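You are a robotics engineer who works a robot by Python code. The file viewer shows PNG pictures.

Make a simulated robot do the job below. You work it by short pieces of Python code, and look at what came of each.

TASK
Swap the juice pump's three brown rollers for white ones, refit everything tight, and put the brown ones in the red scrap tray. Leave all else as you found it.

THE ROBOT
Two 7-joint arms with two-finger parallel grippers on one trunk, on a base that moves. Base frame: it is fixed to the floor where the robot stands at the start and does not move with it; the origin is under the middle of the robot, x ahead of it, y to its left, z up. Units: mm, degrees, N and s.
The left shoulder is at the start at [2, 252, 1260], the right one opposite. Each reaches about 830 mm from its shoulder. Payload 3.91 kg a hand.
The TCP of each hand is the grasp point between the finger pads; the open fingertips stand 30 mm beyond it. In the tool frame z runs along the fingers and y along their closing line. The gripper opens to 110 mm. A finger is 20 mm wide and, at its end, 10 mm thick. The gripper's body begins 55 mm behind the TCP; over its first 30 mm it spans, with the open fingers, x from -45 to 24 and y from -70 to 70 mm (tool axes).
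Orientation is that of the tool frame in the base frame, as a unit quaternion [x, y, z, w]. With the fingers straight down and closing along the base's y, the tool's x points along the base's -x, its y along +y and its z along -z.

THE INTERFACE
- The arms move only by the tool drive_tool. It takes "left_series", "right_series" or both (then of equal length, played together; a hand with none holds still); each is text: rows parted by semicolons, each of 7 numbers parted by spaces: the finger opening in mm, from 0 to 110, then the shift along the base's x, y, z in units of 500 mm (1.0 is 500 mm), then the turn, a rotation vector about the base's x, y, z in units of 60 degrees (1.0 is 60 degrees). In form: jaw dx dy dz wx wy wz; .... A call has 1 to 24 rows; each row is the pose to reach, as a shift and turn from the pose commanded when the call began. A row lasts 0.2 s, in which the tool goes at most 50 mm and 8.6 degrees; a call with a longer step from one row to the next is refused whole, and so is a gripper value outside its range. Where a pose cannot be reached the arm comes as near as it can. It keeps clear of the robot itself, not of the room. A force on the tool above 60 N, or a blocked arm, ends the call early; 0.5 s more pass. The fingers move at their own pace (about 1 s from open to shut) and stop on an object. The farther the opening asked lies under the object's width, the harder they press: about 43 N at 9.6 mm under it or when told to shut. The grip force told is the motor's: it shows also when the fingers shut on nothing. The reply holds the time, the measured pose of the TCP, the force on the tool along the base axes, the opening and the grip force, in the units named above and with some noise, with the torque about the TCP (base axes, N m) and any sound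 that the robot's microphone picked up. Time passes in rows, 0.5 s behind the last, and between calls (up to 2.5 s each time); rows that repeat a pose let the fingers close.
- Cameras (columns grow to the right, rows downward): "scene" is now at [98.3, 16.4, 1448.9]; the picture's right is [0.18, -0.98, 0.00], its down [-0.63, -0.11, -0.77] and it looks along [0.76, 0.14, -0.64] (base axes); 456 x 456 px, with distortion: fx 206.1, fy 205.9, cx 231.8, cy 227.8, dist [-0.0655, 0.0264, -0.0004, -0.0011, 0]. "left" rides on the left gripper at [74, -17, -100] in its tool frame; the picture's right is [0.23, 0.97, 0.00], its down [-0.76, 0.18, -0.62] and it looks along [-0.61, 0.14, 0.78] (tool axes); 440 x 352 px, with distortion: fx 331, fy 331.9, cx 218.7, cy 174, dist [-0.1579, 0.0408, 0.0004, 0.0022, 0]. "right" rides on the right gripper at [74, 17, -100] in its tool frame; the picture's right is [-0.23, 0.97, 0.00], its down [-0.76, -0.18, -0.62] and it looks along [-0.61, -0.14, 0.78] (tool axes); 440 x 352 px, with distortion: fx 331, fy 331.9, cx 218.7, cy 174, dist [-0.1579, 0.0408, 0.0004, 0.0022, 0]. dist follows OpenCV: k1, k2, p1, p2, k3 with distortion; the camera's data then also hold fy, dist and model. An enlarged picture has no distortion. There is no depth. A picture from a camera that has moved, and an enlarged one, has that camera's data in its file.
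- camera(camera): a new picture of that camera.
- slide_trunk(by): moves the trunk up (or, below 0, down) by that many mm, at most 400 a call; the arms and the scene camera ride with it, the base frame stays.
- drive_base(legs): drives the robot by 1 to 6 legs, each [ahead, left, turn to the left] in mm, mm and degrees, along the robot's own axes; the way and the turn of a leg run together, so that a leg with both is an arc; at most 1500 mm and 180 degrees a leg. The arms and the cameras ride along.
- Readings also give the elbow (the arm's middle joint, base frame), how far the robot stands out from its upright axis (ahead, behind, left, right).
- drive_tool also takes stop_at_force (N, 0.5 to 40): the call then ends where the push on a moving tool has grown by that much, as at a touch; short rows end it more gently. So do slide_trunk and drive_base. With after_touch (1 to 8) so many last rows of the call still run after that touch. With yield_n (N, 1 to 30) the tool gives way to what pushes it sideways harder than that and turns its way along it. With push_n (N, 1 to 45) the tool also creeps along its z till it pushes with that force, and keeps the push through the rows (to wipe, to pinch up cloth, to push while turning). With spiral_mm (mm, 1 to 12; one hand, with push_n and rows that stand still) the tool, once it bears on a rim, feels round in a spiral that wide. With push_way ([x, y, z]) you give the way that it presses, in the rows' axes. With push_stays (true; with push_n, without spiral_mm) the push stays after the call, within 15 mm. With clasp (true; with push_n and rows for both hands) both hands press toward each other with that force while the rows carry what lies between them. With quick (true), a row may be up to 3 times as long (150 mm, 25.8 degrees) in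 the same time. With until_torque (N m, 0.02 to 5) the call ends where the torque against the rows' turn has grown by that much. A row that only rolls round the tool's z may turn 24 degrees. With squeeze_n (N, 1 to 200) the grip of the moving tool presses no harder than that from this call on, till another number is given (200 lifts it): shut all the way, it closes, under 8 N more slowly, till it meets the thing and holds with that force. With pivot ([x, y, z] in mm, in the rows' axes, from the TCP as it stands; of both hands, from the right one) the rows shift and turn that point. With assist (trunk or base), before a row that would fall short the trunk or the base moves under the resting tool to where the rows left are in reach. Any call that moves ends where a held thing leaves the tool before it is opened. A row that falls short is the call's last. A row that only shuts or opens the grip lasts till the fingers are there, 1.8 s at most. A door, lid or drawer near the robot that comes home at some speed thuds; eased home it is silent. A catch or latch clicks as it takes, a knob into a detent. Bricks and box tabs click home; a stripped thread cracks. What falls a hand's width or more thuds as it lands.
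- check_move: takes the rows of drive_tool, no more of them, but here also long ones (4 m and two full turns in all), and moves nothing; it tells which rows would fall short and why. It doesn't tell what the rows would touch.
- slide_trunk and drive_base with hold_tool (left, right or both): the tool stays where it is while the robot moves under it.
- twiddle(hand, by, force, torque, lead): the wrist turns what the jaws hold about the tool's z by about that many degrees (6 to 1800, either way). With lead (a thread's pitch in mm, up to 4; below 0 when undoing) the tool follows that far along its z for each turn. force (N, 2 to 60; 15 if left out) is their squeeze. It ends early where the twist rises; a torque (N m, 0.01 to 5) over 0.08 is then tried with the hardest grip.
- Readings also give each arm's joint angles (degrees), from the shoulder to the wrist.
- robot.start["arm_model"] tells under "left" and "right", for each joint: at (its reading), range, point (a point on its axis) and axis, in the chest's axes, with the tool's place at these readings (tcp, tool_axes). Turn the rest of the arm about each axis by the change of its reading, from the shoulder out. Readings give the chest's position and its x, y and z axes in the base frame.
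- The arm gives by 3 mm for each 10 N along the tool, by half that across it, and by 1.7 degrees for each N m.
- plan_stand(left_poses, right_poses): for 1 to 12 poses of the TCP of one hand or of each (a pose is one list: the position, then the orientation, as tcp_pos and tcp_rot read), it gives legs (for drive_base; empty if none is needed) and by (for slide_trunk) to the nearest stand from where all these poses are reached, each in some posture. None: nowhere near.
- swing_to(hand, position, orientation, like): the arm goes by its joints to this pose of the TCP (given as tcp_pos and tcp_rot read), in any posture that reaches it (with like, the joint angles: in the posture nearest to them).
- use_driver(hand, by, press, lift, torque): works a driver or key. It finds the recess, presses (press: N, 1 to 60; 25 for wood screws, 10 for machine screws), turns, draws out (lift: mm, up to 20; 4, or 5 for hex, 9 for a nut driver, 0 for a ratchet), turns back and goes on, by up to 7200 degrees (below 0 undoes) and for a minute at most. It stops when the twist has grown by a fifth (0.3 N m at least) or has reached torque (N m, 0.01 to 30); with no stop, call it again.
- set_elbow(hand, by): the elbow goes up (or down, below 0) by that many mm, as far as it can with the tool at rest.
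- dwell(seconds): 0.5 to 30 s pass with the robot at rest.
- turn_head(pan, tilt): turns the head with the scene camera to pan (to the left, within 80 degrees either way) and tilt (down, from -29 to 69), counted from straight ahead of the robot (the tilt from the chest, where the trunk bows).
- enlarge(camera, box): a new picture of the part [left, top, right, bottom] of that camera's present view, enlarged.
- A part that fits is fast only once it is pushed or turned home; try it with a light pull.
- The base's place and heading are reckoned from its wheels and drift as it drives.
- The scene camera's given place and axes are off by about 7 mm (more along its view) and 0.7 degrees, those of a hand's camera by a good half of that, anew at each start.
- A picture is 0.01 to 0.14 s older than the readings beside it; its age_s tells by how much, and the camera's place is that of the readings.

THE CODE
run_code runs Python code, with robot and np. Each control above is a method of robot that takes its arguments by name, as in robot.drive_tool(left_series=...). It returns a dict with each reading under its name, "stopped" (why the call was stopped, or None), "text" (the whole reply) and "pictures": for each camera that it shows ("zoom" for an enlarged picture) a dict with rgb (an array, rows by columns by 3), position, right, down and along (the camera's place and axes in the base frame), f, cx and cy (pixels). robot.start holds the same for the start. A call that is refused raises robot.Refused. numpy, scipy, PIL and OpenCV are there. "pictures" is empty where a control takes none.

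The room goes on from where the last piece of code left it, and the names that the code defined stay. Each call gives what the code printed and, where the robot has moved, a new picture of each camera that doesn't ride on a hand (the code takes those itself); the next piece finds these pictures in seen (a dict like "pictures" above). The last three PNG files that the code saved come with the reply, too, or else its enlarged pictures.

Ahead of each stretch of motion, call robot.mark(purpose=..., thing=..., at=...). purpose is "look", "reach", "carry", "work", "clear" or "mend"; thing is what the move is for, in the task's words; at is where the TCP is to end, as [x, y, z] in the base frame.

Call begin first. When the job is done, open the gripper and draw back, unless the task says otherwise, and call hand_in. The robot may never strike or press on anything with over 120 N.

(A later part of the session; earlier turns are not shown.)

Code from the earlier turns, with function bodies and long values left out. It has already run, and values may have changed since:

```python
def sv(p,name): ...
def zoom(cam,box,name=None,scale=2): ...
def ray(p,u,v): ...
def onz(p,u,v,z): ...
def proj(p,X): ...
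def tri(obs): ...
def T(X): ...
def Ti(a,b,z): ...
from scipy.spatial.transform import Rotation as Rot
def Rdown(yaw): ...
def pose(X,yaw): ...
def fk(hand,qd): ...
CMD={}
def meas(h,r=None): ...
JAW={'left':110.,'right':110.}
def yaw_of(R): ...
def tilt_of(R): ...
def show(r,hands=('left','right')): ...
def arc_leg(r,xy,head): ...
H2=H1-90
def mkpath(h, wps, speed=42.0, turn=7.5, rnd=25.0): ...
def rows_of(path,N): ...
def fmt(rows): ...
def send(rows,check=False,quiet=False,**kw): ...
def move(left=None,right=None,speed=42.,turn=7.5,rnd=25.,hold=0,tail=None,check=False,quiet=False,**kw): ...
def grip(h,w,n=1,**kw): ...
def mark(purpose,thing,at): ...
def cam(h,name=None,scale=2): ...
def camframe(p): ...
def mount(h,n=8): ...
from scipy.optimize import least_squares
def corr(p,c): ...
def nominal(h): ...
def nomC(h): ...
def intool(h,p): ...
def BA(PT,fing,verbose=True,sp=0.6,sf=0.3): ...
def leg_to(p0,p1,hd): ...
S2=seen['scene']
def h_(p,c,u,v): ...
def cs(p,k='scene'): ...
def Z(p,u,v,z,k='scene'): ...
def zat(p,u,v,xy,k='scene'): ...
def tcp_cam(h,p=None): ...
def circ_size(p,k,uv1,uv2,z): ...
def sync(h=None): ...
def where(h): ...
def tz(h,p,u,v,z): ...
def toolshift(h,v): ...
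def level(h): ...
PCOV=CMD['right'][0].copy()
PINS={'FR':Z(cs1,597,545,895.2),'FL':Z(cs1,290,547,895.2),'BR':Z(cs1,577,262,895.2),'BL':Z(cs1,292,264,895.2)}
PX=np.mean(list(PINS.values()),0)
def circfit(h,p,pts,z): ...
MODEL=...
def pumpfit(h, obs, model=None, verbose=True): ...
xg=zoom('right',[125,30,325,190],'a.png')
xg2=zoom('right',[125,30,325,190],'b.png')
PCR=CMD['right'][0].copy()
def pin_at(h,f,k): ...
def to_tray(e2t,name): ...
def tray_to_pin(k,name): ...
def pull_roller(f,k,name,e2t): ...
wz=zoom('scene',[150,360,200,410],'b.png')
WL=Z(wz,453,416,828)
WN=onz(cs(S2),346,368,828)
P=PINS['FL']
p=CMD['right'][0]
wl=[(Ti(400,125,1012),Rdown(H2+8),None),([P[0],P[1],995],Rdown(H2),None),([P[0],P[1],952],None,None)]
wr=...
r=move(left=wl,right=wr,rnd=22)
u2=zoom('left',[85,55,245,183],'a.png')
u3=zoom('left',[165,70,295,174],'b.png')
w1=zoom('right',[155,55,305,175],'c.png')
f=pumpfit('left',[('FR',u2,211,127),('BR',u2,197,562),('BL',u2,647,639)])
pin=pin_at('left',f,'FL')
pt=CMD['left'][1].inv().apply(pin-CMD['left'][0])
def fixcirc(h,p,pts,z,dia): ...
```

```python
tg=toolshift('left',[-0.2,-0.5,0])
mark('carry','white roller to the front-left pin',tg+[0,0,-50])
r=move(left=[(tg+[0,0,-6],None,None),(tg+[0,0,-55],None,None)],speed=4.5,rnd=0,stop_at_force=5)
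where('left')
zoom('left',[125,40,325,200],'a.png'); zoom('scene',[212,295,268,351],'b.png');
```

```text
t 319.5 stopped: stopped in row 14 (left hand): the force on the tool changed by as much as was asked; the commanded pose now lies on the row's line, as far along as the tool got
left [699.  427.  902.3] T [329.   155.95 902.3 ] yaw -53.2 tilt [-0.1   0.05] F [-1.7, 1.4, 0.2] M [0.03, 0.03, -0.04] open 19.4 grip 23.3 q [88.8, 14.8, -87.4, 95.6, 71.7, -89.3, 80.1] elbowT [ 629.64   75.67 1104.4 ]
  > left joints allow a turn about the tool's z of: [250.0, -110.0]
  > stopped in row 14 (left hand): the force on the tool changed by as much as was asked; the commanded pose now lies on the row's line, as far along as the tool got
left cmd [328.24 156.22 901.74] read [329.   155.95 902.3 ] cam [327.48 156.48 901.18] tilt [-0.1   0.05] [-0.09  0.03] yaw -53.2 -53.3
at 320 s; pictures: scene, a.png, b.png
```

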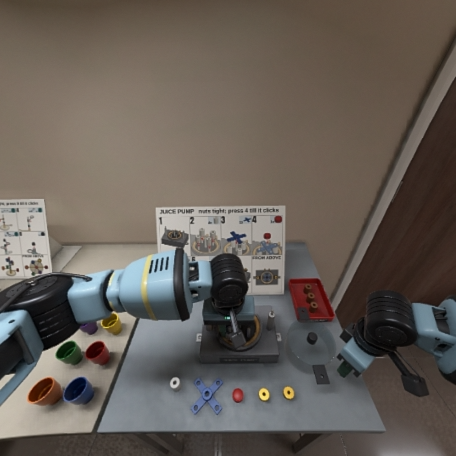

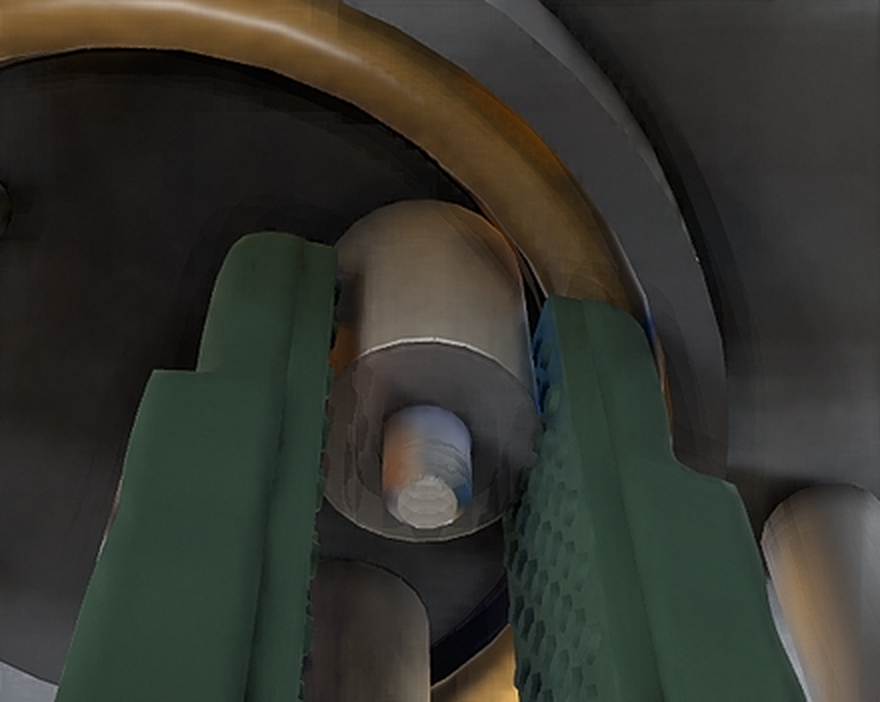

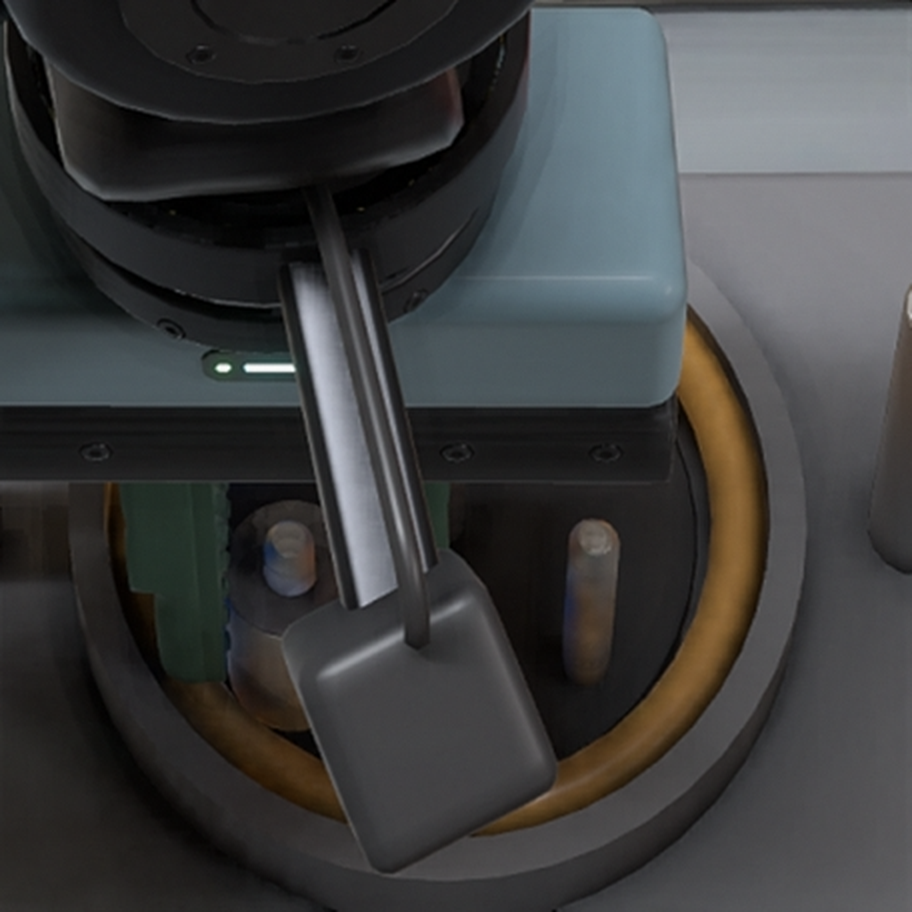

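```python
g=toolshift('right',[0.3,0.6,28]); 
mark('reach','white roller at the right end',g)
r=move(left=[(None,None,33)],right=[(g,None,34)],speed=12,hold=1,quiet=True)
r=grip('right',15); assert 19<r['right_opening']<23
wg=zoom('right',[165,70,295,174],'c.png')
P=PINS['BR']; p=CMD['left'][0]
mark('carry','white roller to the back-right pin',[P[0],P[1],902])
wl=[(p+[0,0,60],None,None),(Ti(440,70,955),None,42),([WL[0],WL[1],915],None,None),([WL[0],WL[1],872],Rdown(H2),None)]
wr=[(g+[0,0,90],None,None),(Ti(170,175,1000),Rdown(H2+15),None),([P[0],P[1],1000],Rdown(H2),None),([P[0],P[1],953],None,None)]
r=move(left=wl,right=wr,check=True)
assert 'every row' in r['text']
r=move(left=wl,right=wr,rnd=22)
where('left');where('right')
v1=zoom('right',[165,0,375,168],'a.png'); w2=zoom('left',[155,55,305,175],'b.png')
```

```text
t 321.7 stopped: None
right [429.8 309.9 845.4] T [ 43.06  89.47 845.4 ] yaw -18.4 tilt [ 0.08 -0.24] F [0.0, -0.1, -0.4] M [0.03, -0.01, -0.02] open 20.3 grip 26.0 q [70.1, 60.6, -79.4, 121.6, 62.4, -80.4, 27.1] elbowT [-209.11  -75.49 1102.2 ]
  > right joints allow a turn about the tool's z of: [150.0, -200.0]
every row is in reach
t 324.5 stopped: None
left [743.9 582.7 873.1] T [457.87  57.72 873.1 ] yaw -53.2 tilt [0.21 0.41] F [0.1, 0.1, -0.9] M [-0.03, -0.01, 0.0] open 41.5 grip 0.1 q [81.0, 39.8, -90.0, 125.2, 63.4, -88.2, 85.5] elbowT [ 757.35    5.84 1086.9 ]
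right [690.8 359.3 954.2] T [282.05 205.42 954.2 ] yaw -53.5 tilt [ 0.31 -0.41] F [-1.2, -0.5, 0.5] M [-0.02, -0.06, -0.02] open 20.3 grip 25.6 q [89.3, 16.5, -77.2, 91.1, 71.9, -97.2, 71.9] elbowT [   0.39   84.19 1117.4 ]
  > left joints allow a turn about the tool's z of: [270.0, -100.0]
  > right joints allow a turn about the tool's z of: [110.0, -240.0]
left cmd [457.71  58.4  872.  ] read [457.87  57.72 873.1 ] cam [457.17  57.11 872.81] tilt [0.21 0.41] [0.12 0.37] yaw -53.2 -53.3
right cmd [281.3  206.13 953.  ] read [282.05 205.42 954.2 ] cam [282.83 206.06 954.49] tilt [ 0.31 -0.41] [ 0.22 -0.39] yaw -53.5 -53.3
at 325 s; pictures: scene, c.png, a.png, b.png
```

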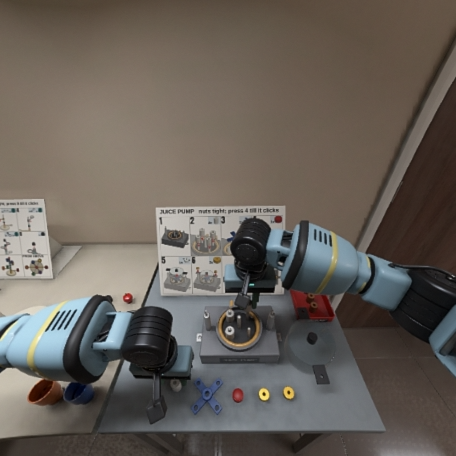

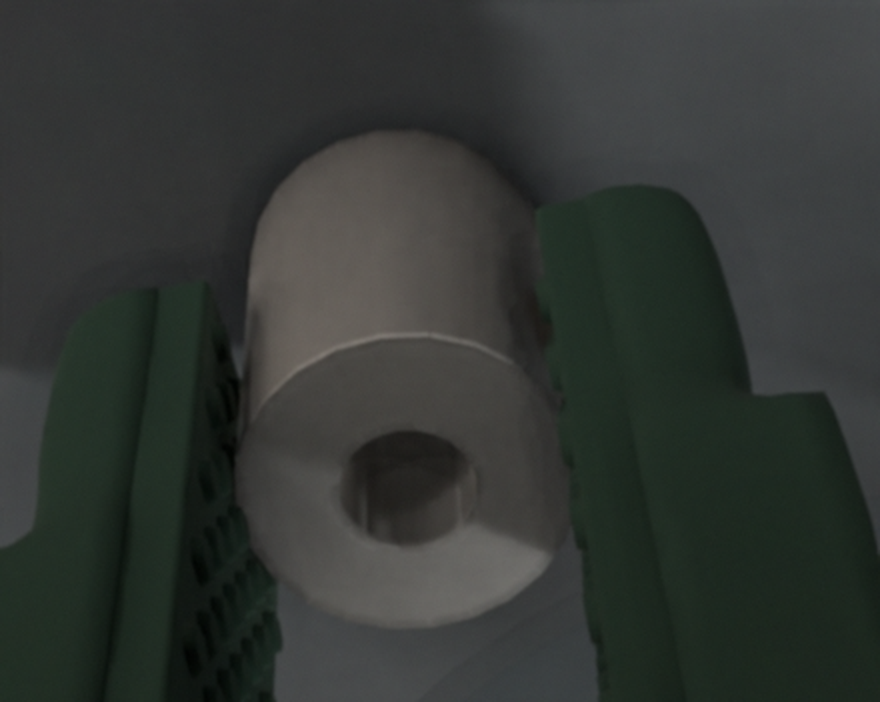

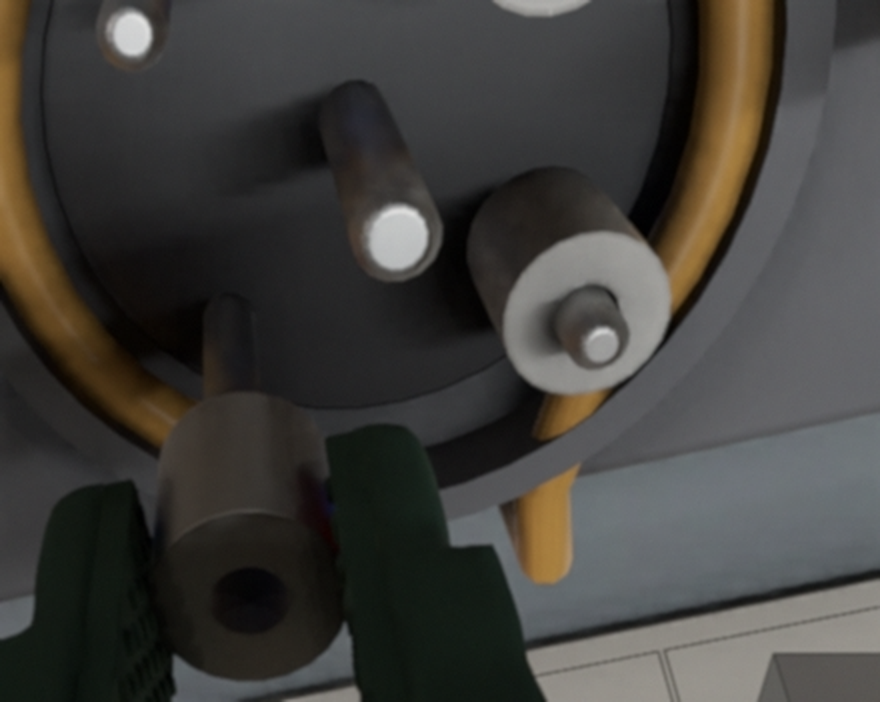

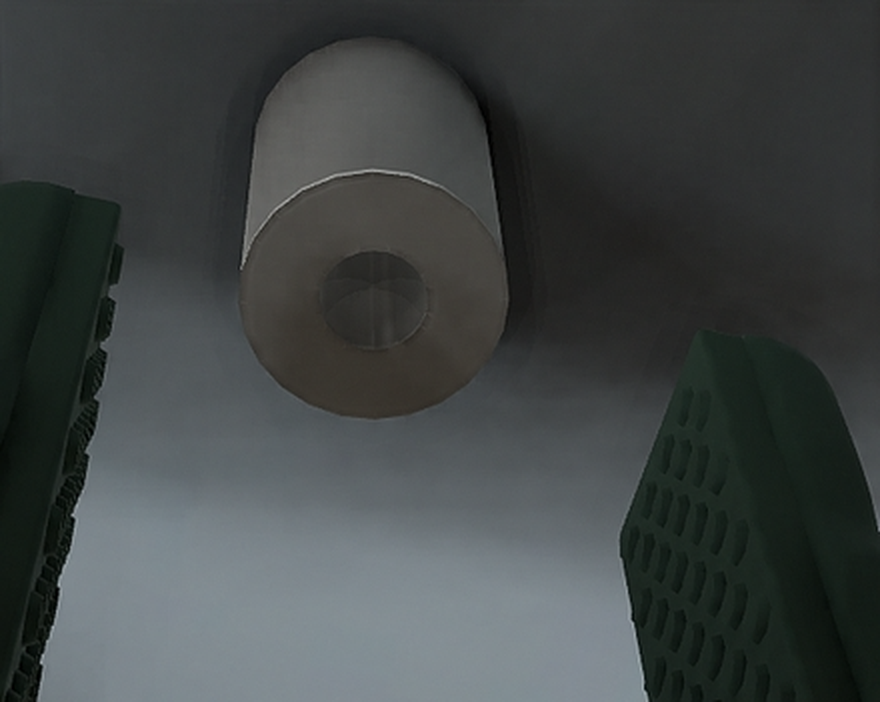

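```python
MODEL['shaft']=(0,0,14.3)
f=pumpfit('right',[('FR',v1,131,34),('BL',v1,601,345),('shaft',v1,398,238)])
pin=pin_at('right',f,'BR'); pt=CMD['right'][1].inv().apply(pin-CMD['right'][0]); print('pin in tool',pt)
for z in (14,15,16,17): print('top',circfit('right',wg,[(410,334),(310,362),(510,360),(237,485),(410,628),(300,593),(520,594),(568,520)],z),tz('right',wg,410,488,z), 'now',tz('right',v1,252,600,z))
for z in (44,45,46,47): print('bottom',z,fixcirc('right',wg,[(400,130),(320,152),(265,205),(470,147),(520,190)],z,22)[0],fixcirc('right',v1,[(245,392),(195,405),(297,405)],z,22)[0])
print('pin foot',[ (z,fixcirc('right',v1,[(228,293),(208,305),(249,303)],z,8)[0]) for z in (95,97,99)])
for z in (42,44,46): print('left roller',circfit('left',w2,[(239,298),(509,298),(374,170),(374,418),(283,389),(466,387),(285,198),(462,198)],z),tz('left',w2,375,300,z))
```

```text
rel [  3.56  33.89 -57.29] inT 23.06 -25.09 yaw 0.46 res [0.1 0.1 0.2] abs [304.36 181.05 895.71]
pin in tool [ 0.59 -1.04 57.29]
top (array([ 0.97,  0.56, 14.  ]), np.float64(21.535612043863395), np.float64(0.17161462275598854)) [ 0.93  0.65 14.  ] now [ 0.87  0.78 14.  ]
top (array([ 0.33,  0.44, 15.  ]), np.float64(21.722509188650694), np.float64(0.17310398293444418)) [ 0.29  0.53 15.  ] now [ 0.23  0.66 15.  ]
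top (array([-0.3 ,  0.31, 16.  ]), np.float64(21.909406333437996), np.float64(0.174593343112901)) [-0.35  0.41 16.  ] now [-0.4   0.53 16.  ]
top (array([-0.94,  0.19, 17.  ]), np.float64(22.096303478225302), np.float64(0.17608270329135958)) [-0.99  0.28 17.  ] now [-1.04  0.41 17.  ]
bottom 44 [0.35 0.07] [0.38 0.33]
bottom 45 [-0.07 -0.02] [-0.05  0.25]
bottom 46 [-0.48 -0.1 ] [-0.47  0.17]
bottom 47 [-0.9  -0.19] [-0.9   0.09]
pin foot [(95, array([ 1.21, -1.38])), (97, array([ 0.51, -1.53])), (99, array([-0.18, -1.69]))]
left roller (array([ 0.72, -1.09, 42.  ]), np.float64(21.901429072384836), np.float64(0.08996247367789902)) [ 0.72 -0.99 42.  ]
left roller (array([-0.26, -0.86, 44.  ]), np.float64(22.218759112283635), np.float64(0.09126594092048212)) [-0.26 -0.76 44.  ]
left roller (array([-1.23, -0.63, 46.  ]), np.float64(22.53608915218244), np.float64(0.09256940816306722)) [-1.23 -0.52 46.  ]
at 325 s; pictures: none, as the robot has not moved
```

```python
tg=toolshift('right',[1.0,-1.2,0])
mark('carry','white roller to the back-right pin',tg+[0,0,-51])
r=move(right=[(tg+[0,0,-5],None,None),(tg+[0,0,-56],None,None)],speed=4.5,rnd=0,stop_at_force=5)
where('right'); print('sank',tg[2]-CMD['right'][0][2])
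zoom('right',[125,40,325,200],'a.png');
```

```text
t 327.8 stopped: stopped in row 14 (right hand): the force on the tool changed by as much as was asked; the commanded pose now lies on the row's line, as far along as the tool got
right [689.  360.8 904.7] T [281.5  203.14 904.7 ] yaw -53.3 tilt [ 0.05 -0.15] F [0.4, 0.2, -0.2] M [0.01, 0.02, -0.03] open 20.3 grip 25.6 q [85.0, 16.4, -79.3, 88.9, 67.9, -93.1, 70.3] elbowT [   0.29   74.77 1091.7 ]
  > right joints allow a turn about the tool's z of: [120.0, -240.0]
  > stopped in row 14 (right hand): the force on the tool changed by as much as was asked; the commanded pose now lies on the row's line, as far along as the tool got
right cmd [280.87 203.82 905.37] read [281.5  203.14 904.7 ] cam [280.23 204.5  906.04] tilt [ 0.05 -0.15] [ 0.22 -0.18] yaw -53.3 -53.2
sank 47.63204013933341
at 328 s; pictures: scene, a.png
```

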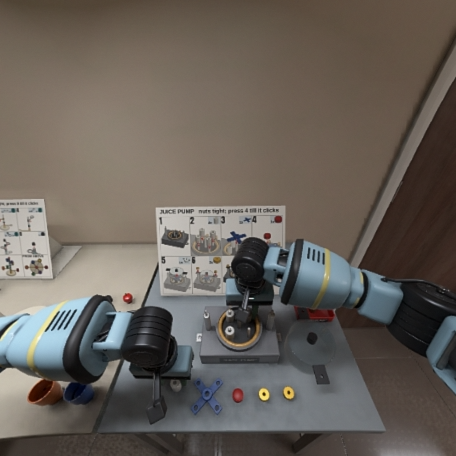

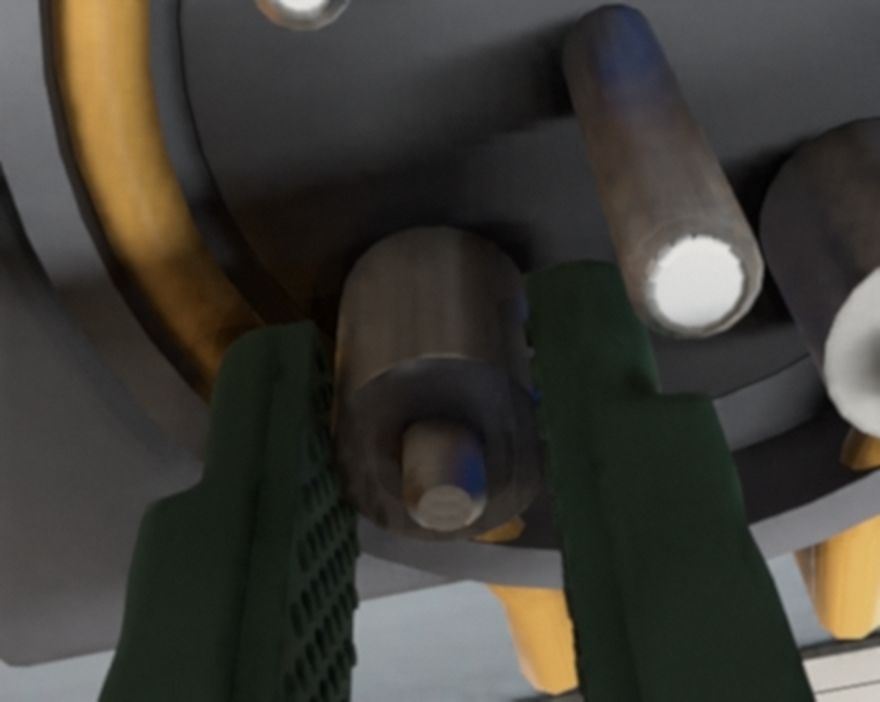

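```python
g=toolshift('left',[0.4,-1.0,28.5]); 
mark('reach','white roller at the front left',g)
r=move(right=[(None,None,33)],left=[(g,None,34)],speed=12,hold=1,quiet=True)
r=grip('left',14); assert 18<r['left_opening']<23
wg2=zoom('left',[165,70,295,174],'c.png')
P=PINS['FR']; p=CMD['right'][0]
mark('carry','white roller to the front-right pin',[P[0],P[1],902])
wr=[(p+[0,0,80],None,None),(Ti(170,165,988),Rdown(H2+55),40),(PCOV+[0,0,70],Rdown(H2+88),None),(PCOV+[0,0,29],Rdown(H2+90.4),None)]
wl=[(g+[0,0,90],None,None),(Ti(400,80,972),None,None),(Ti(330,115,975),None,None),([P[0],P[1],972],Rdown(H2),None),([P[0],P[1],951],None,None)]
r=move(left=wl,right=wr,check=True)
assert 'every row' in r['text']
r=move(left=wl,right=wr,rnd=20)
where('left');where('right')
v2=zoom('left',[165,40,375,208],'a.png'); v2f=cam('left','b.png')
```

```text
t 330.0 stopped: None
left [741.9 582.7 845.2] T [456.27  56.53 845.2 ] yaw -53.2 tilt [0.21 0.41] F [0.1, 0.6, -0.7] M [0.0, 0.01, 0.01] open 20.0 grip 26.9 q [78.2, 39.2, -91.6, 122.6, 59.7, -85.9, 84.6] elbowT [ 755.49    1.97 1073.5 ]
  > left joints allow a turn about the tool's z of: [280.0, -110.0]
every row is in reach
t 333.7 stopped: None
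left [661.  398.  952.4] T [281.2  156.58 952.4 ] yaw -53.3 tilt [0.21 0.41] F [0.6, 0.6, -0.2] M [-0.02, -0.01, -0.01] open 20.0 grip 27.2 q [92.2, 6.7, -83.7, 90.6, 74.7, -94.7, 82.1] elbowT [ 580.66   88.12 1124.7 ]
right [525.5 310.1 915.2] T [120.01 146.37 915.2 ] yaw 36.8 tilt [ 0.22 -0.29] F [0.2, 0.7, -1.0] M [0.02, 0.01, 0.0] open 40.1 grip 0.1 q [85.0, 46.3, -81.3, 114.8, 72.3, -89.2, -22.3] elbowT [-152.55    3.   1118.1 ]
  > left joints allow a turn about the tool's z of: [250.0, -100.0]
  > right joints allow a turn about the tool's z of: [200.0, -150.0]
left cmd [280.71 157.65 951.  ] read [281.2  156.58 952.4 ] cam [279.88 157.25 952.15] tilt [0.21 0.41] [0.16 0.37] yaw -53.3 -53.3
right cmd [118.85 146.15 917.06] read [120.01 146.37 915.2 ] cam [120.68 146.95 916.25] tilt [ 0.22 -0.29] [ 0.17 -0.3 ] yaw 36.8 36.9
at 334 s; pictures: scene, c.png, a.png, b.png
```

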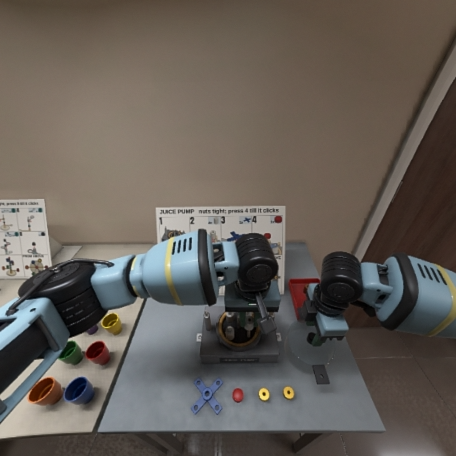

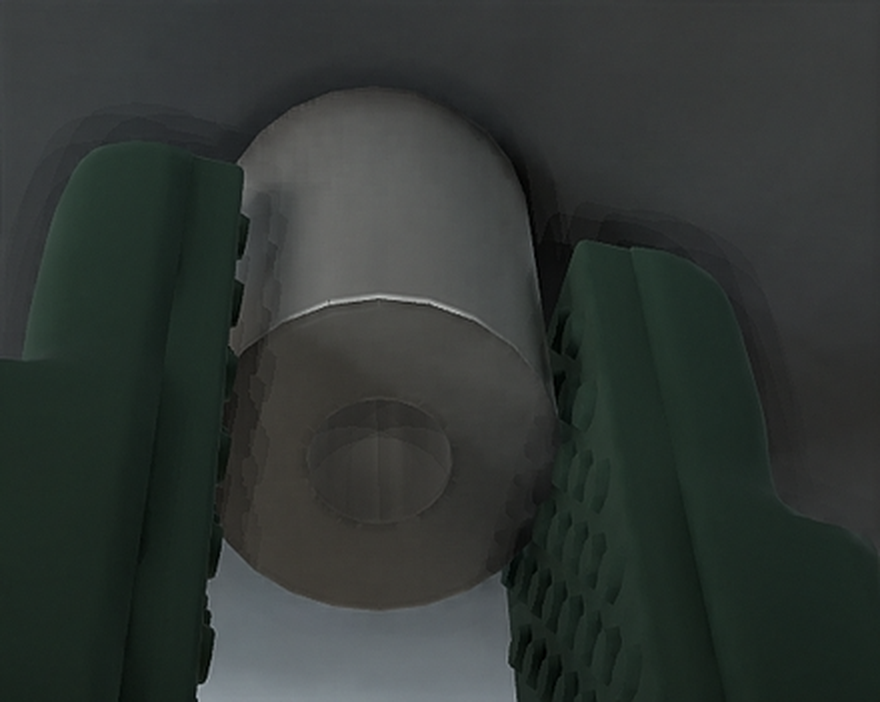

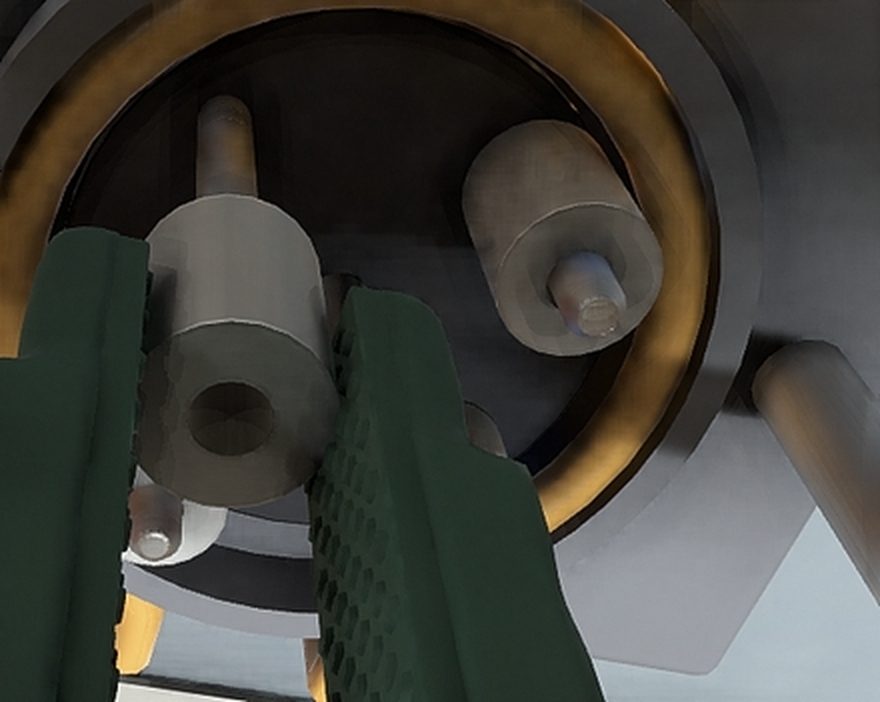

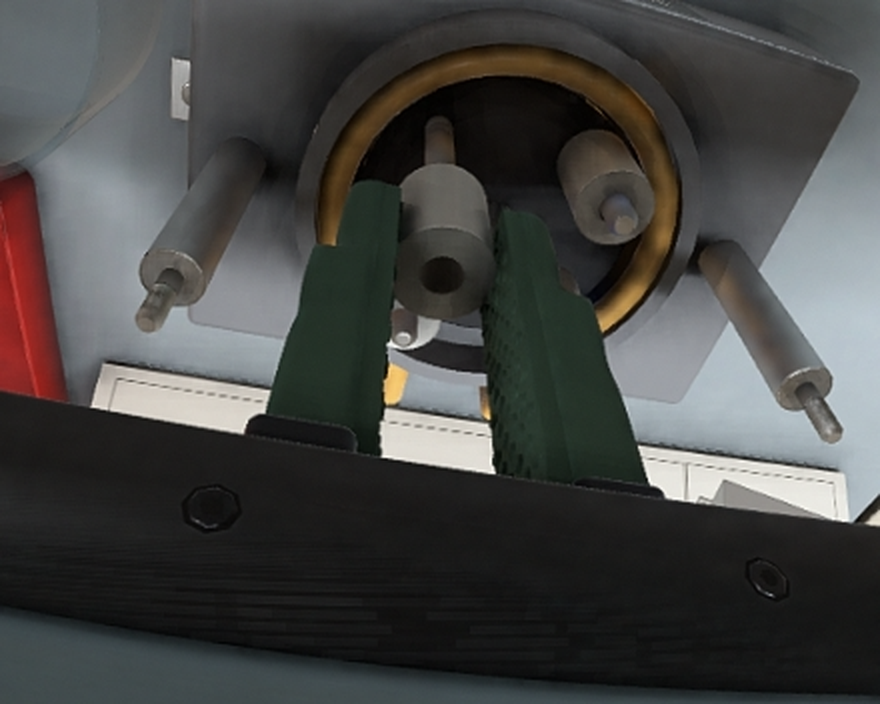

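```python
f=pumpfit('left',[('FL',v2,599,317),('BR',v2,154,545)])
MODEL['sL']=(82.5,0,42.3);MODEL['sR']=(-82.5,0,42.3)
f_=pumpfit('left',[('FL',v2,599,317),('BR',v2,154,545),('sR',v2f,146,323),('sL',v2f,833,436)])
for ff in (f,f_):
    pin=pin_at('left',ff,'FR'); pt=CMD['left'][1].inv().apply(pin-CMD['left'][0]); print('pin in tool',pt)
for z in (13,14,15,16): print('top',circfit('left',wg2,[(380,296),(290,316),(475,320),(555,420),(380,610),(280,584),(480,585)],z),tz('left',wg2,379,460,z),'now',tz('left',v2,231,418,z))
for z in (43,44,45,46): print('bottom',z,fixcirc('left',v2,[(229,194),(180,207),(150,235),(280,208),(315,248)],z,22)[0])
print('pin foot',[ (z,fixcirc('left',v2,[(225,95),(203,105),(246,107)],z,8)[0]) for z in (93,95,97)])
```

```text
rel [ 33.25  -4.12 -54.49] inT 24.24 23.14 yaw 0.46 res [0. 0.] abs [304.95 180.79 896.51]
rel [ 33.13  -4.13 -55.2 ] inT 24.14 23.07 yaw 0.64 res [0.57 0.43 0.44 0.59] abs [304.85 180.72 895.8 ]
pin in tool [ 0.97 -0.26 54.49]
pin in tool [ 0.96 -0.43 55.2 ]
top (array([ 1.29, -0.44, 13.  ]), np.float64(21.494331477224744), np.float64(0.09301986296938856)) [ 1.4  -0.41 13.  ] now [ 1.38 -0.38 13.  ]
top (array([ 0.68, -0.29, 14.  ]), np.float64(21.69146270528912), np.float64(0.09387297718887413)) [ 0.79 -0.26 14.  ] now [ 0.77 -0.22 14.  ]
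top (array([ 0.06, -0.13, 15.  ]), np.float64(21.888593933353487), np.float64(0.09472609140835762)) [ 0.17 -0.1  15.  ] now [ 0.16 -0.07 15.  ]
top (array([-0.55,  0.02, 16.  ]), np.float64(22.085725161417866), np.float64(0.09557920562783999)) [-0.44  0.05 16.  ] now [-0.46  0.09 16.  ]
bottom 43 [ 0.55 -0.22]
bottom 44 [ 0.16 -0.11]
bottom 45 [-0.23 -0.01]
bottom 46 [-0.61  0.1 ]
pin foot [(93, array([ 1.27, -0.77])), (95, array([ 0.62, -0.61])), (97, array([-0.04, -0.44]))]
at 334 s; pictures: none, as the robot has not moved
```

```python
tg=toolshift('left',[1.2,-0.35,0])
mark('carry','white roller to the front-right pin',tg+[0,0,-48])
r=move(left=[(tg+[0,0,-4],None,None),(tg+[0,0,-53],None,None)],speed=4.5,rnd=0,stop_at_force=5)
where('left'); sank=tg[2]-CMD['left'][0][2]; print('sank',sank)
zoom('left',[125,40,325,200],'c.png')
assert sank>44
p=CMD['left'][0]
mark('clear','white roller on the front-right pin',p+[0,0,50])
r=grip('left',33,quiet=True)
mark('reach','blue cross',PCR)
r=move(left=[(p+[0,0,55],None,None),(Ti(350,75,955),None,None),(PCR+[0,0,70],None,None),(PCR+[0,0,24],Rdown(H2),None)],rnd=22)
where('left')
x3=zoom('left',[115,0,345,184],'a.png'); ps2=zoom('scene',[212,295,268,351],'b.png')
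```

```text
t 336.8 stopped: stopped in row 13 (left hand): the force on the tool changed by as much as was asked; the commanded pose now lies on the row's line, as far along as the tool got
left [659.4 398.8 904.3] T [280.39 154.98 904.3 ] yaw -53.2 tilt [0.21 0.41] F [0.2, 0.2, 0.1] M [0.0, -0.01, -0.02] open 20.0 grip 26.9 q [88.0, 6.4, -86.3, 88.3, 70.5, -91.0, 80.8] elbowT [ 575.64   80.28 1102.5 ]
  > left joints allow a turn about the tool's z of: [250.0, -110.0]
  > stopped in row 13 (left hand): the force on the tool changed by as much as was asked; the commanded pose now lies on the row's line, as far along as the tool got
left cmd [279.83 155.72 904.31] read [280.39 154.98 904.3 ] cam [279.26 156.45 904.32] tilt [0.21 0.41] [0.14 0.26] yaw -53.2 -53.2
sank 46.68811065767693
t 339.5 stopped: None
left [673.1 548.9 861.1] T [380.88  42.65 861.1 ] yaw -53.2 tilt [0.21 0.41] F [-0.1, -0.1, 0.3] M [-0.02, -0.01, 0.02] open 33.0 grip 0.1 q [79.5, 25.9, -92.0, 119.7, 61.1, -90.5, 93.8] elbowT [ 683.6    36.89 1063.3 ]
  > left joints allow a turn about the tool's z of: [280.0, -100.0]
left cmd [381.33  43.69 860.11] read [380.88  42.65 861.1 ] cam [380.32  43.96 859.71] tilt [0.21 0.41] [0.04 0.38] yaw -53.2 -53.3
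at 339 s; pictures: scene, c.png, a.png, b.png
```

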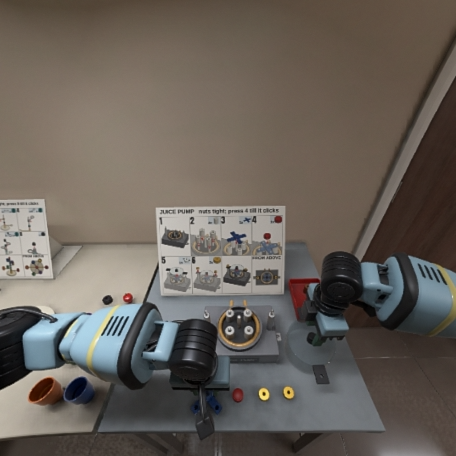

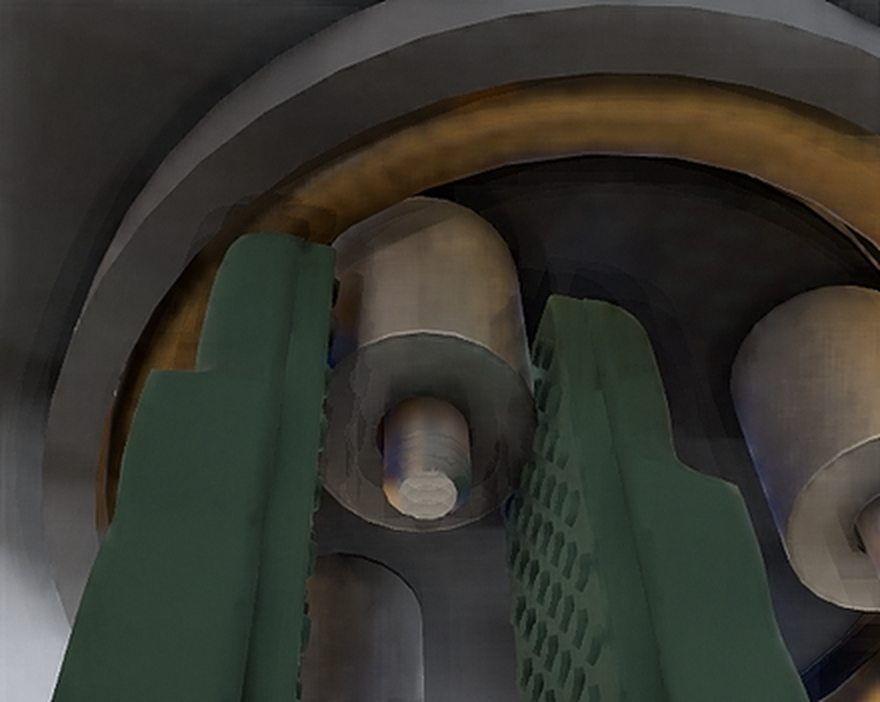

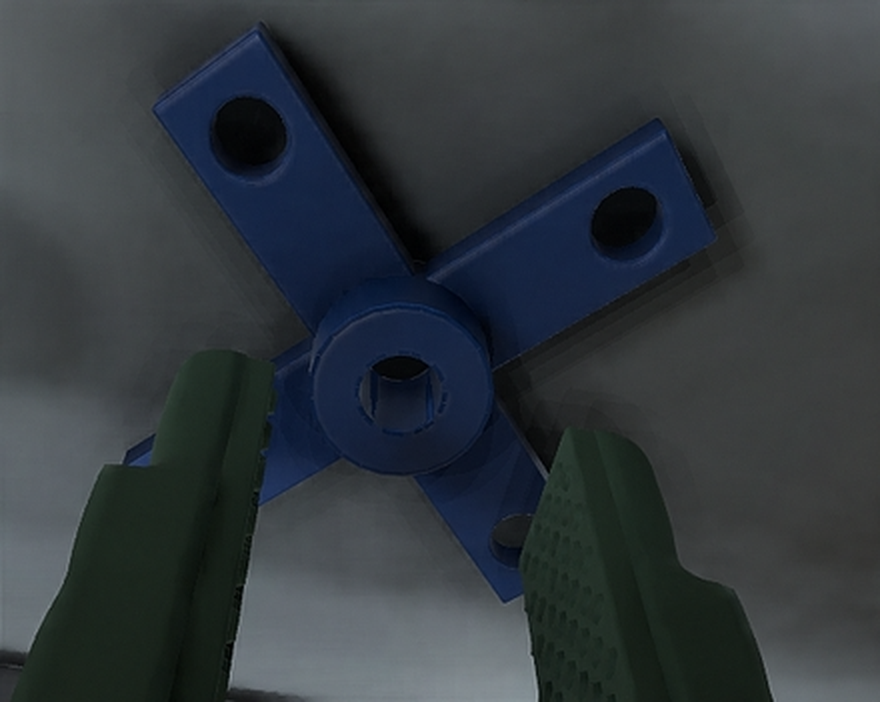

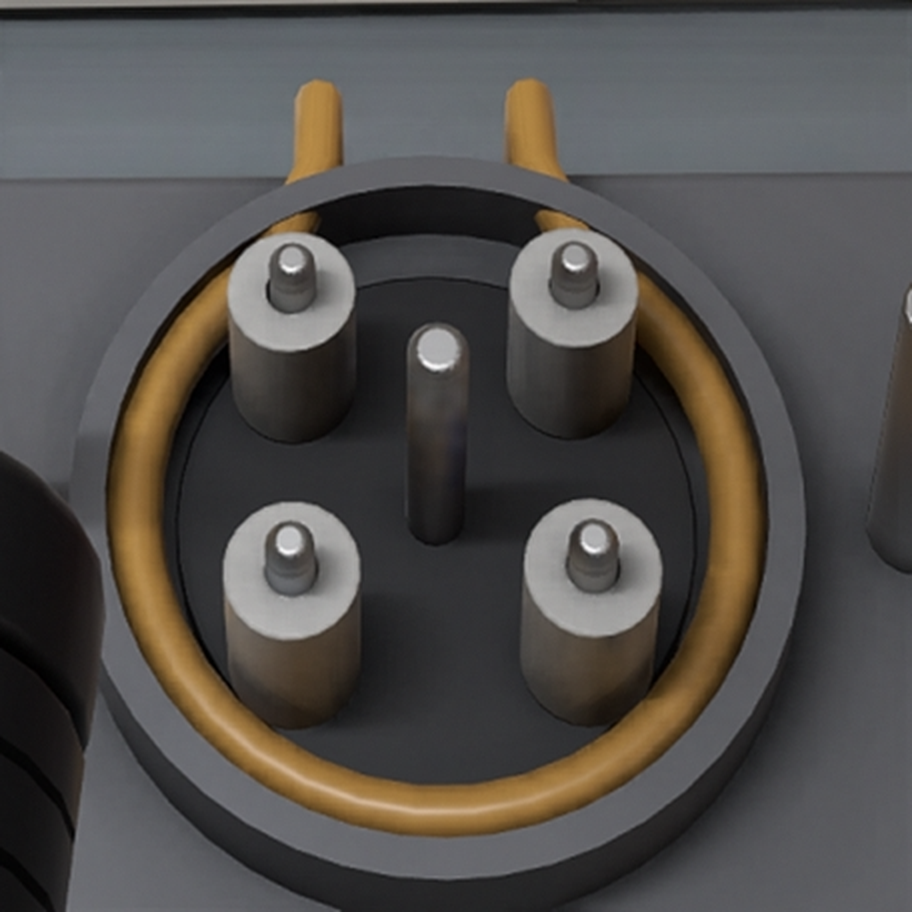

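```python
level('left')
XM={'FR':(-24.3,-24.3,0),'FL':(24.3,-24.3,0),'BR':(-24.3,24.3,0),'BL':(24.3,24.3,0),'hub':(0,0,9.6)}
fx=pumpfit('left',[('FR',x3,248,140),('FL',x3,627,224),('hub',x3,402,394)],model=XM)
fx0=pumpfit('right',[('FR',xg,143,253),('FL',xg,624,136),('hub',xg2,436,456)],model=XM)
for z in (45,47,49): print(circfit('left',x3,[(313,390),(493,390),(403,306),(403,476),(340,452),(468,452)],z))
```

```text
rel [ -1.13   1.01 -56.88] inT -0.31 -1.48 yaw 1.17 res [0.04 0.04 0.06] abs [381.02  42.2  803.23]
rel [ -0.74  -0.45 -31.66] inT -0.86 -0.08 yaw 91.07 res [0.03 0.03 0.04] abs [117.99 146.07 885.4 ]
(array([ 2.17, -0.56, 45.  ]), np.float64(23.457536614424637), np.float64(0.12394287062245844))
(array([ 1.23, -0.33, 47.  ]), np.float64(23.790183526142282), np.float64(0.12570048114310511))
(array([ 0.3 , -0.09, 49.  ]), np.float64(24.122830437859914), np.float64(0.12745809166375202))
at 339 s; pictures: none, as the robot has not moved
```

```python
g=CMD['left'][0]+[fx[0],fx[1],-24.6]
r=move(left=[(g,Rdown(H2),None)],speed=12,quiet=True)
r=grip('left',10); where('left')
xl=zoom('left',[115,20,345,204],'c.png')
mark('carry','blue cross',[PX[0],PX[1],927])
r=move(left=[(g+[0,0,90],None,None),(Ti(335,95,975),None,None),([PX[0],PX[1],972],Rdown(H2-0.5),None),([PX[0],PX[1],957],None,None)],rnd=20)
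where('left')
x4=zoom('left',[115,0,345,184],'a.png'); x4f=cam('left','b.png')
```

```text
t 340.8 stopped: None
left [672.9 549.2 836.8] T [380.9   42.29 836.8 ] yaw -53.8 tilt [ 0.2  -0.36] F [0.3, -0.4, 3.4] M [0.04, -0.02, -0.02] open 22.5 grip 42.9 q [77.2, 26.0, -93.7, 117.7, 57.6, -88.0, 92.3] elbowT [ 690.54   29.72 1049.3 ]
  > left joints allow a turn about the tool's z of: [290.0, -100.0]
left cmd [381.02  42.2  835.51] read [380.9   42.29 836.8 ] cam [381.18  42.6  837.01] tilt [ 0.2  -0.36] [ 0.07 -0.28] yaw -53.8 -53.8
t 342.8 stopped: None
left [695.8 391.3 957.5] T [305.14 182.71 957.5 ] yaw -53.8 tilt [ 0.1  -0.31] F [0.6, 0.7, 0.0] M [0.0, 0.04, -0.05] open 22.5 grip 42.9 q [92.2, 10.0, -81.7, 89.7, 74.4, -94.9, 76.8] elbowT [ 600.01   82.19 1126.5 ]
  > left joints allow a turn about the tool's z of: [250.0, -100.0]
left cmd [305.27 181.56 957.  ] read [305.14 182.71 957.5 ] cam [305.59 182.59 957.27] tilt [ 0.1  -0.31] [ 0.09 -0.32] yaw -53.8 -53.9
at 343 s; pictures: scene, c.png, a.png, b.png
```

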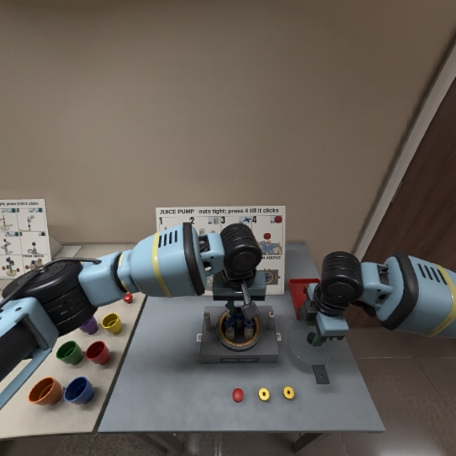

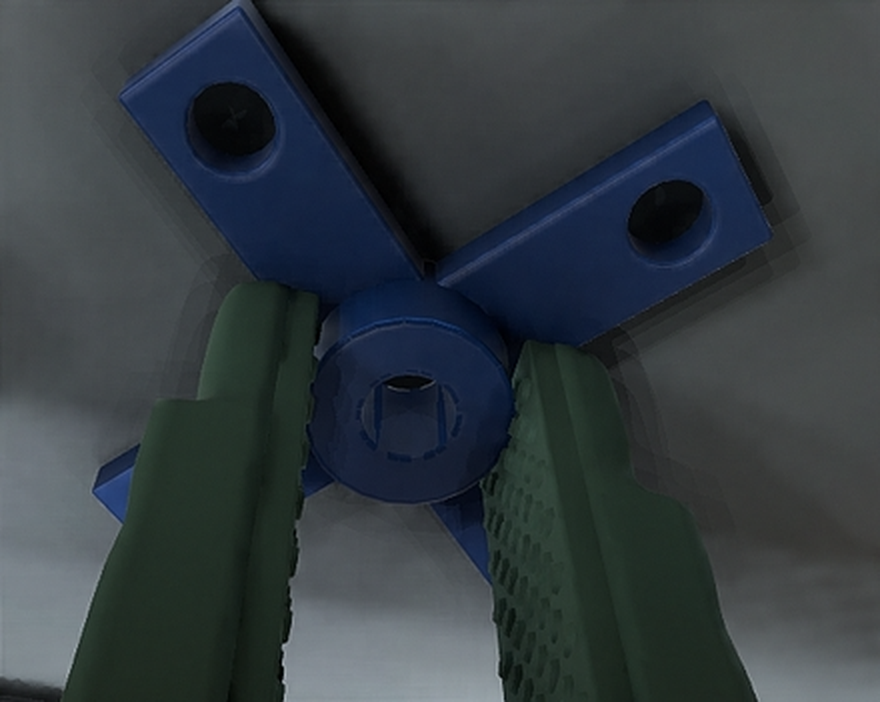

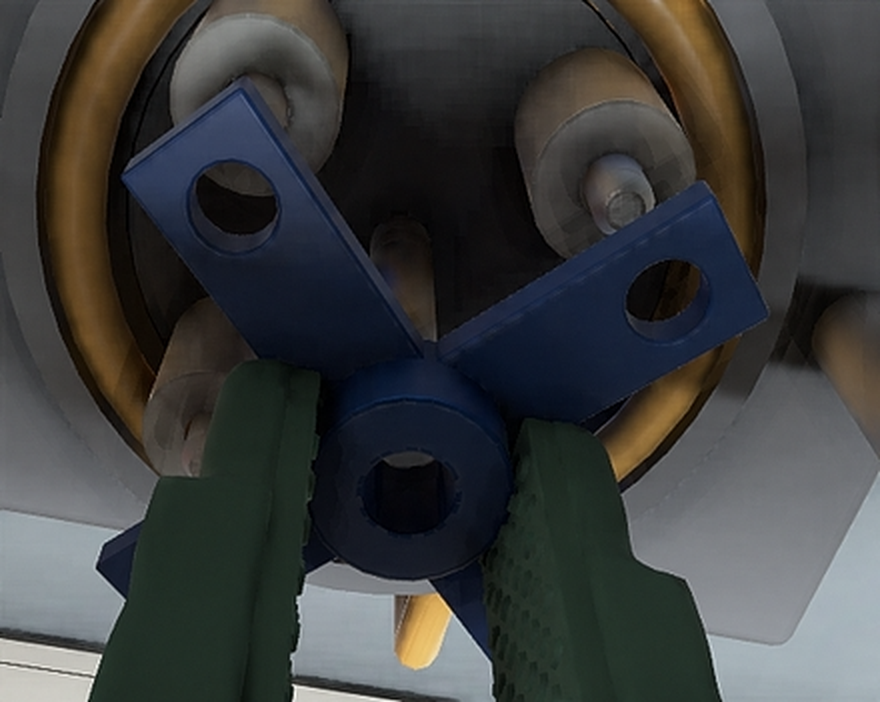

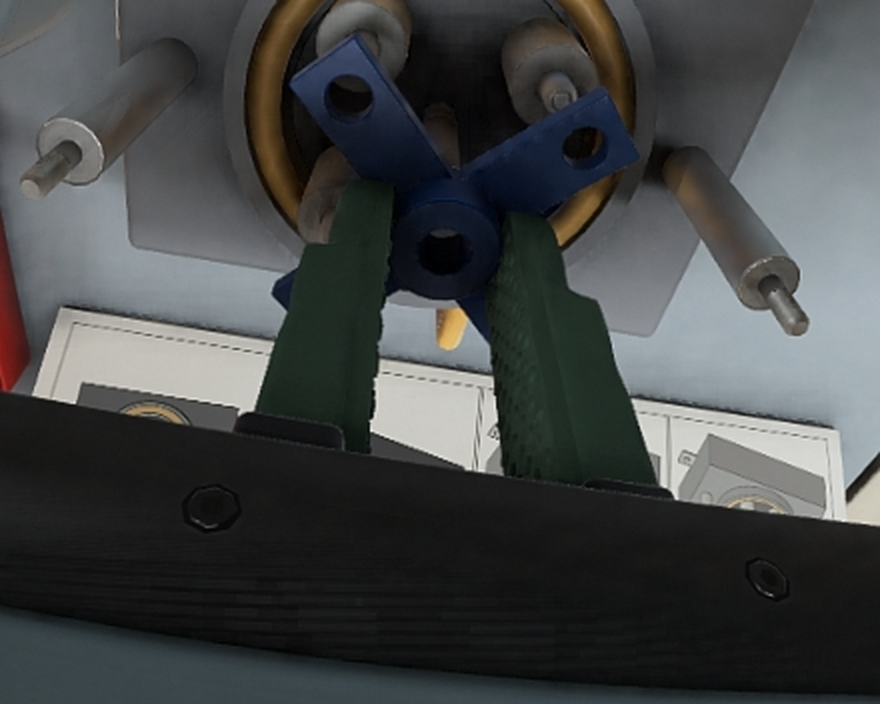

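```python
s1=zoom('left',[0,50,90,122],'a.png'); s2=zoom('left',[350,115,440,187],'b.png')
fx=pumpfit('left',[('FR',x4,235,205),('FL',x4,668,301),('hub',x4,410,492)],model=XM)
f=pumpfit('left',[('FL',x4,625,207),('sR',x4f,31,187),('sL',x4f,797,326)])
```

```text
rel [ -0.54   1.06 -32.4 ] inT 0.20 -1.17 yaw 0.27 res [0.11 0.13 0.17] abs [305.47 180.39 924.6 ]
rel [ -2.06   1.25 -60.8 ] inT -0.91 -2.23 yaw 0.51 res [0.2  0.11 0.16] abs [304.36 179.33 896.2 ]
at 343 s; pictures: a.png, b.png
```

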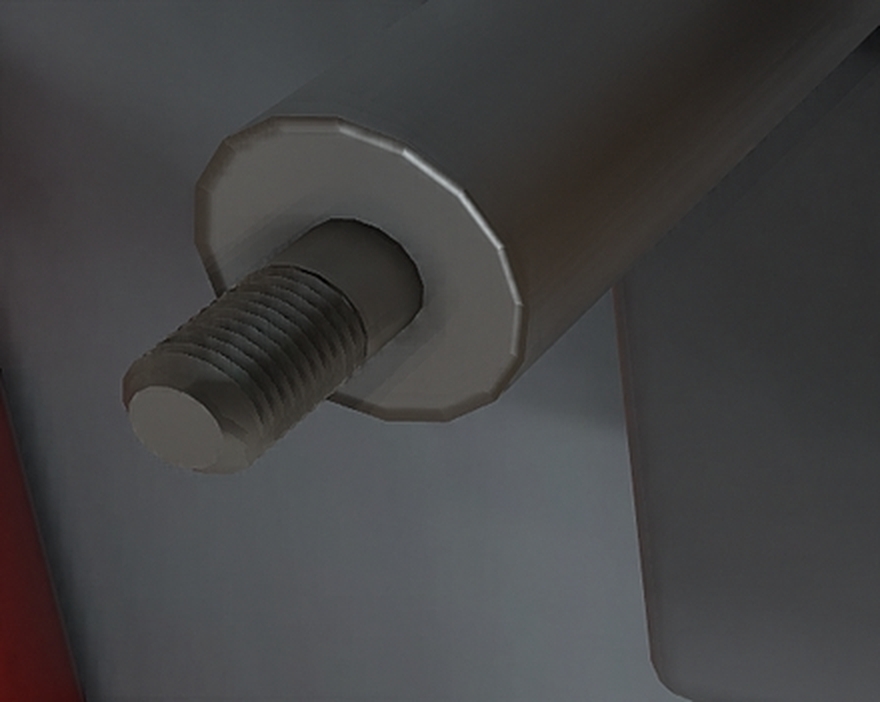

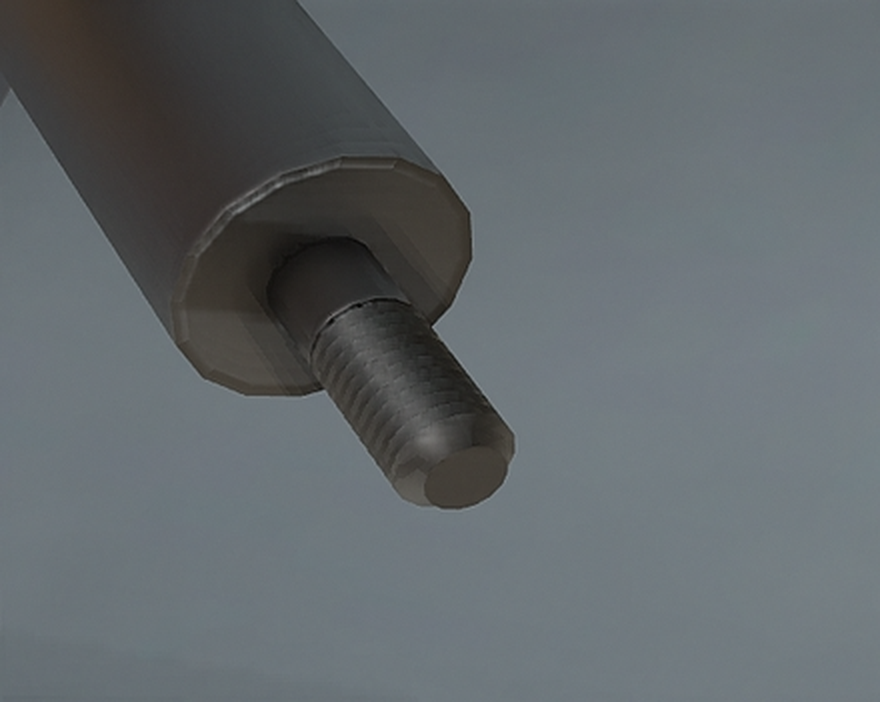

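```python
f=pumpfit('left',[('FL',x4,625,207),('sR',s1,176,428),('sL',s2,466,477)])
d=f[:3]-fx[:3]; print(d)
tg=CMD['left'][0]+[d[0],d[1],0]; Rt=Rot.from_euler('z',f[3]-fx[3],degrees=True)*CMD['left'][1]
assert np.linalg.norm(d[:2])<2.5
r=move(left=[(tg+[0,0,-4],Rt,None),(tg+[0,0,-37],None,None)],speed=3.5,rnd=0,stop_at_force=6)
where('left'); sank=tg[2]-CMD['left'][0][2]; print('sank',sank,'expected',-d[2]+3.4)
x5=zoom('left',[115,20,345,204],'a.png')
```

```text
rel [ -2.06   1.31 -59.88] inT -0.87 -2.28 yaw 0.55 res [0.17 0.07 0.12] abs [304.4  179.28 897.12]
[ -1.52   0.25 -27.48]
t 345.8 stopped: stopped in row 12 (left hand): the force on the tool changed by as much as was asked; the commanded pose now lies on the row's line, as far along as the tool got
left [694.8 393.1 926.9] T [305.41 180.67 926.9 ] yaw -53.8 tilt [ 0.1  -0.31] F [-0.4, -1.0, 1.3] M [0.02, 0.01, -0.02] open 22.5 grip 43.1 q [89.4, 9.8, -83.3, 88.4, 71.6, -92.6, 76.2] elbowT [ 598.18   79.46 1112.  ]
  > left joints allow a turn about the tool's z of: [250.0, -110.0]
  > stopped in row 12 (left hand): the force on the tool changed by as much as was asked; the commanded pose now lies on the row's line, as far along as the tool got
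left cmd [305.54 180.87 927.16] read [305.41 180.67 926.9 ] cam [305.67 181.07 927.41] tilt [ 0.1  -0.31] [ 0.02 -0.23] yaw -53.8 -53.8
sank 29.842767283600097 expected 30.877148823673714
at 346 s; pictures: scene, a.png
```

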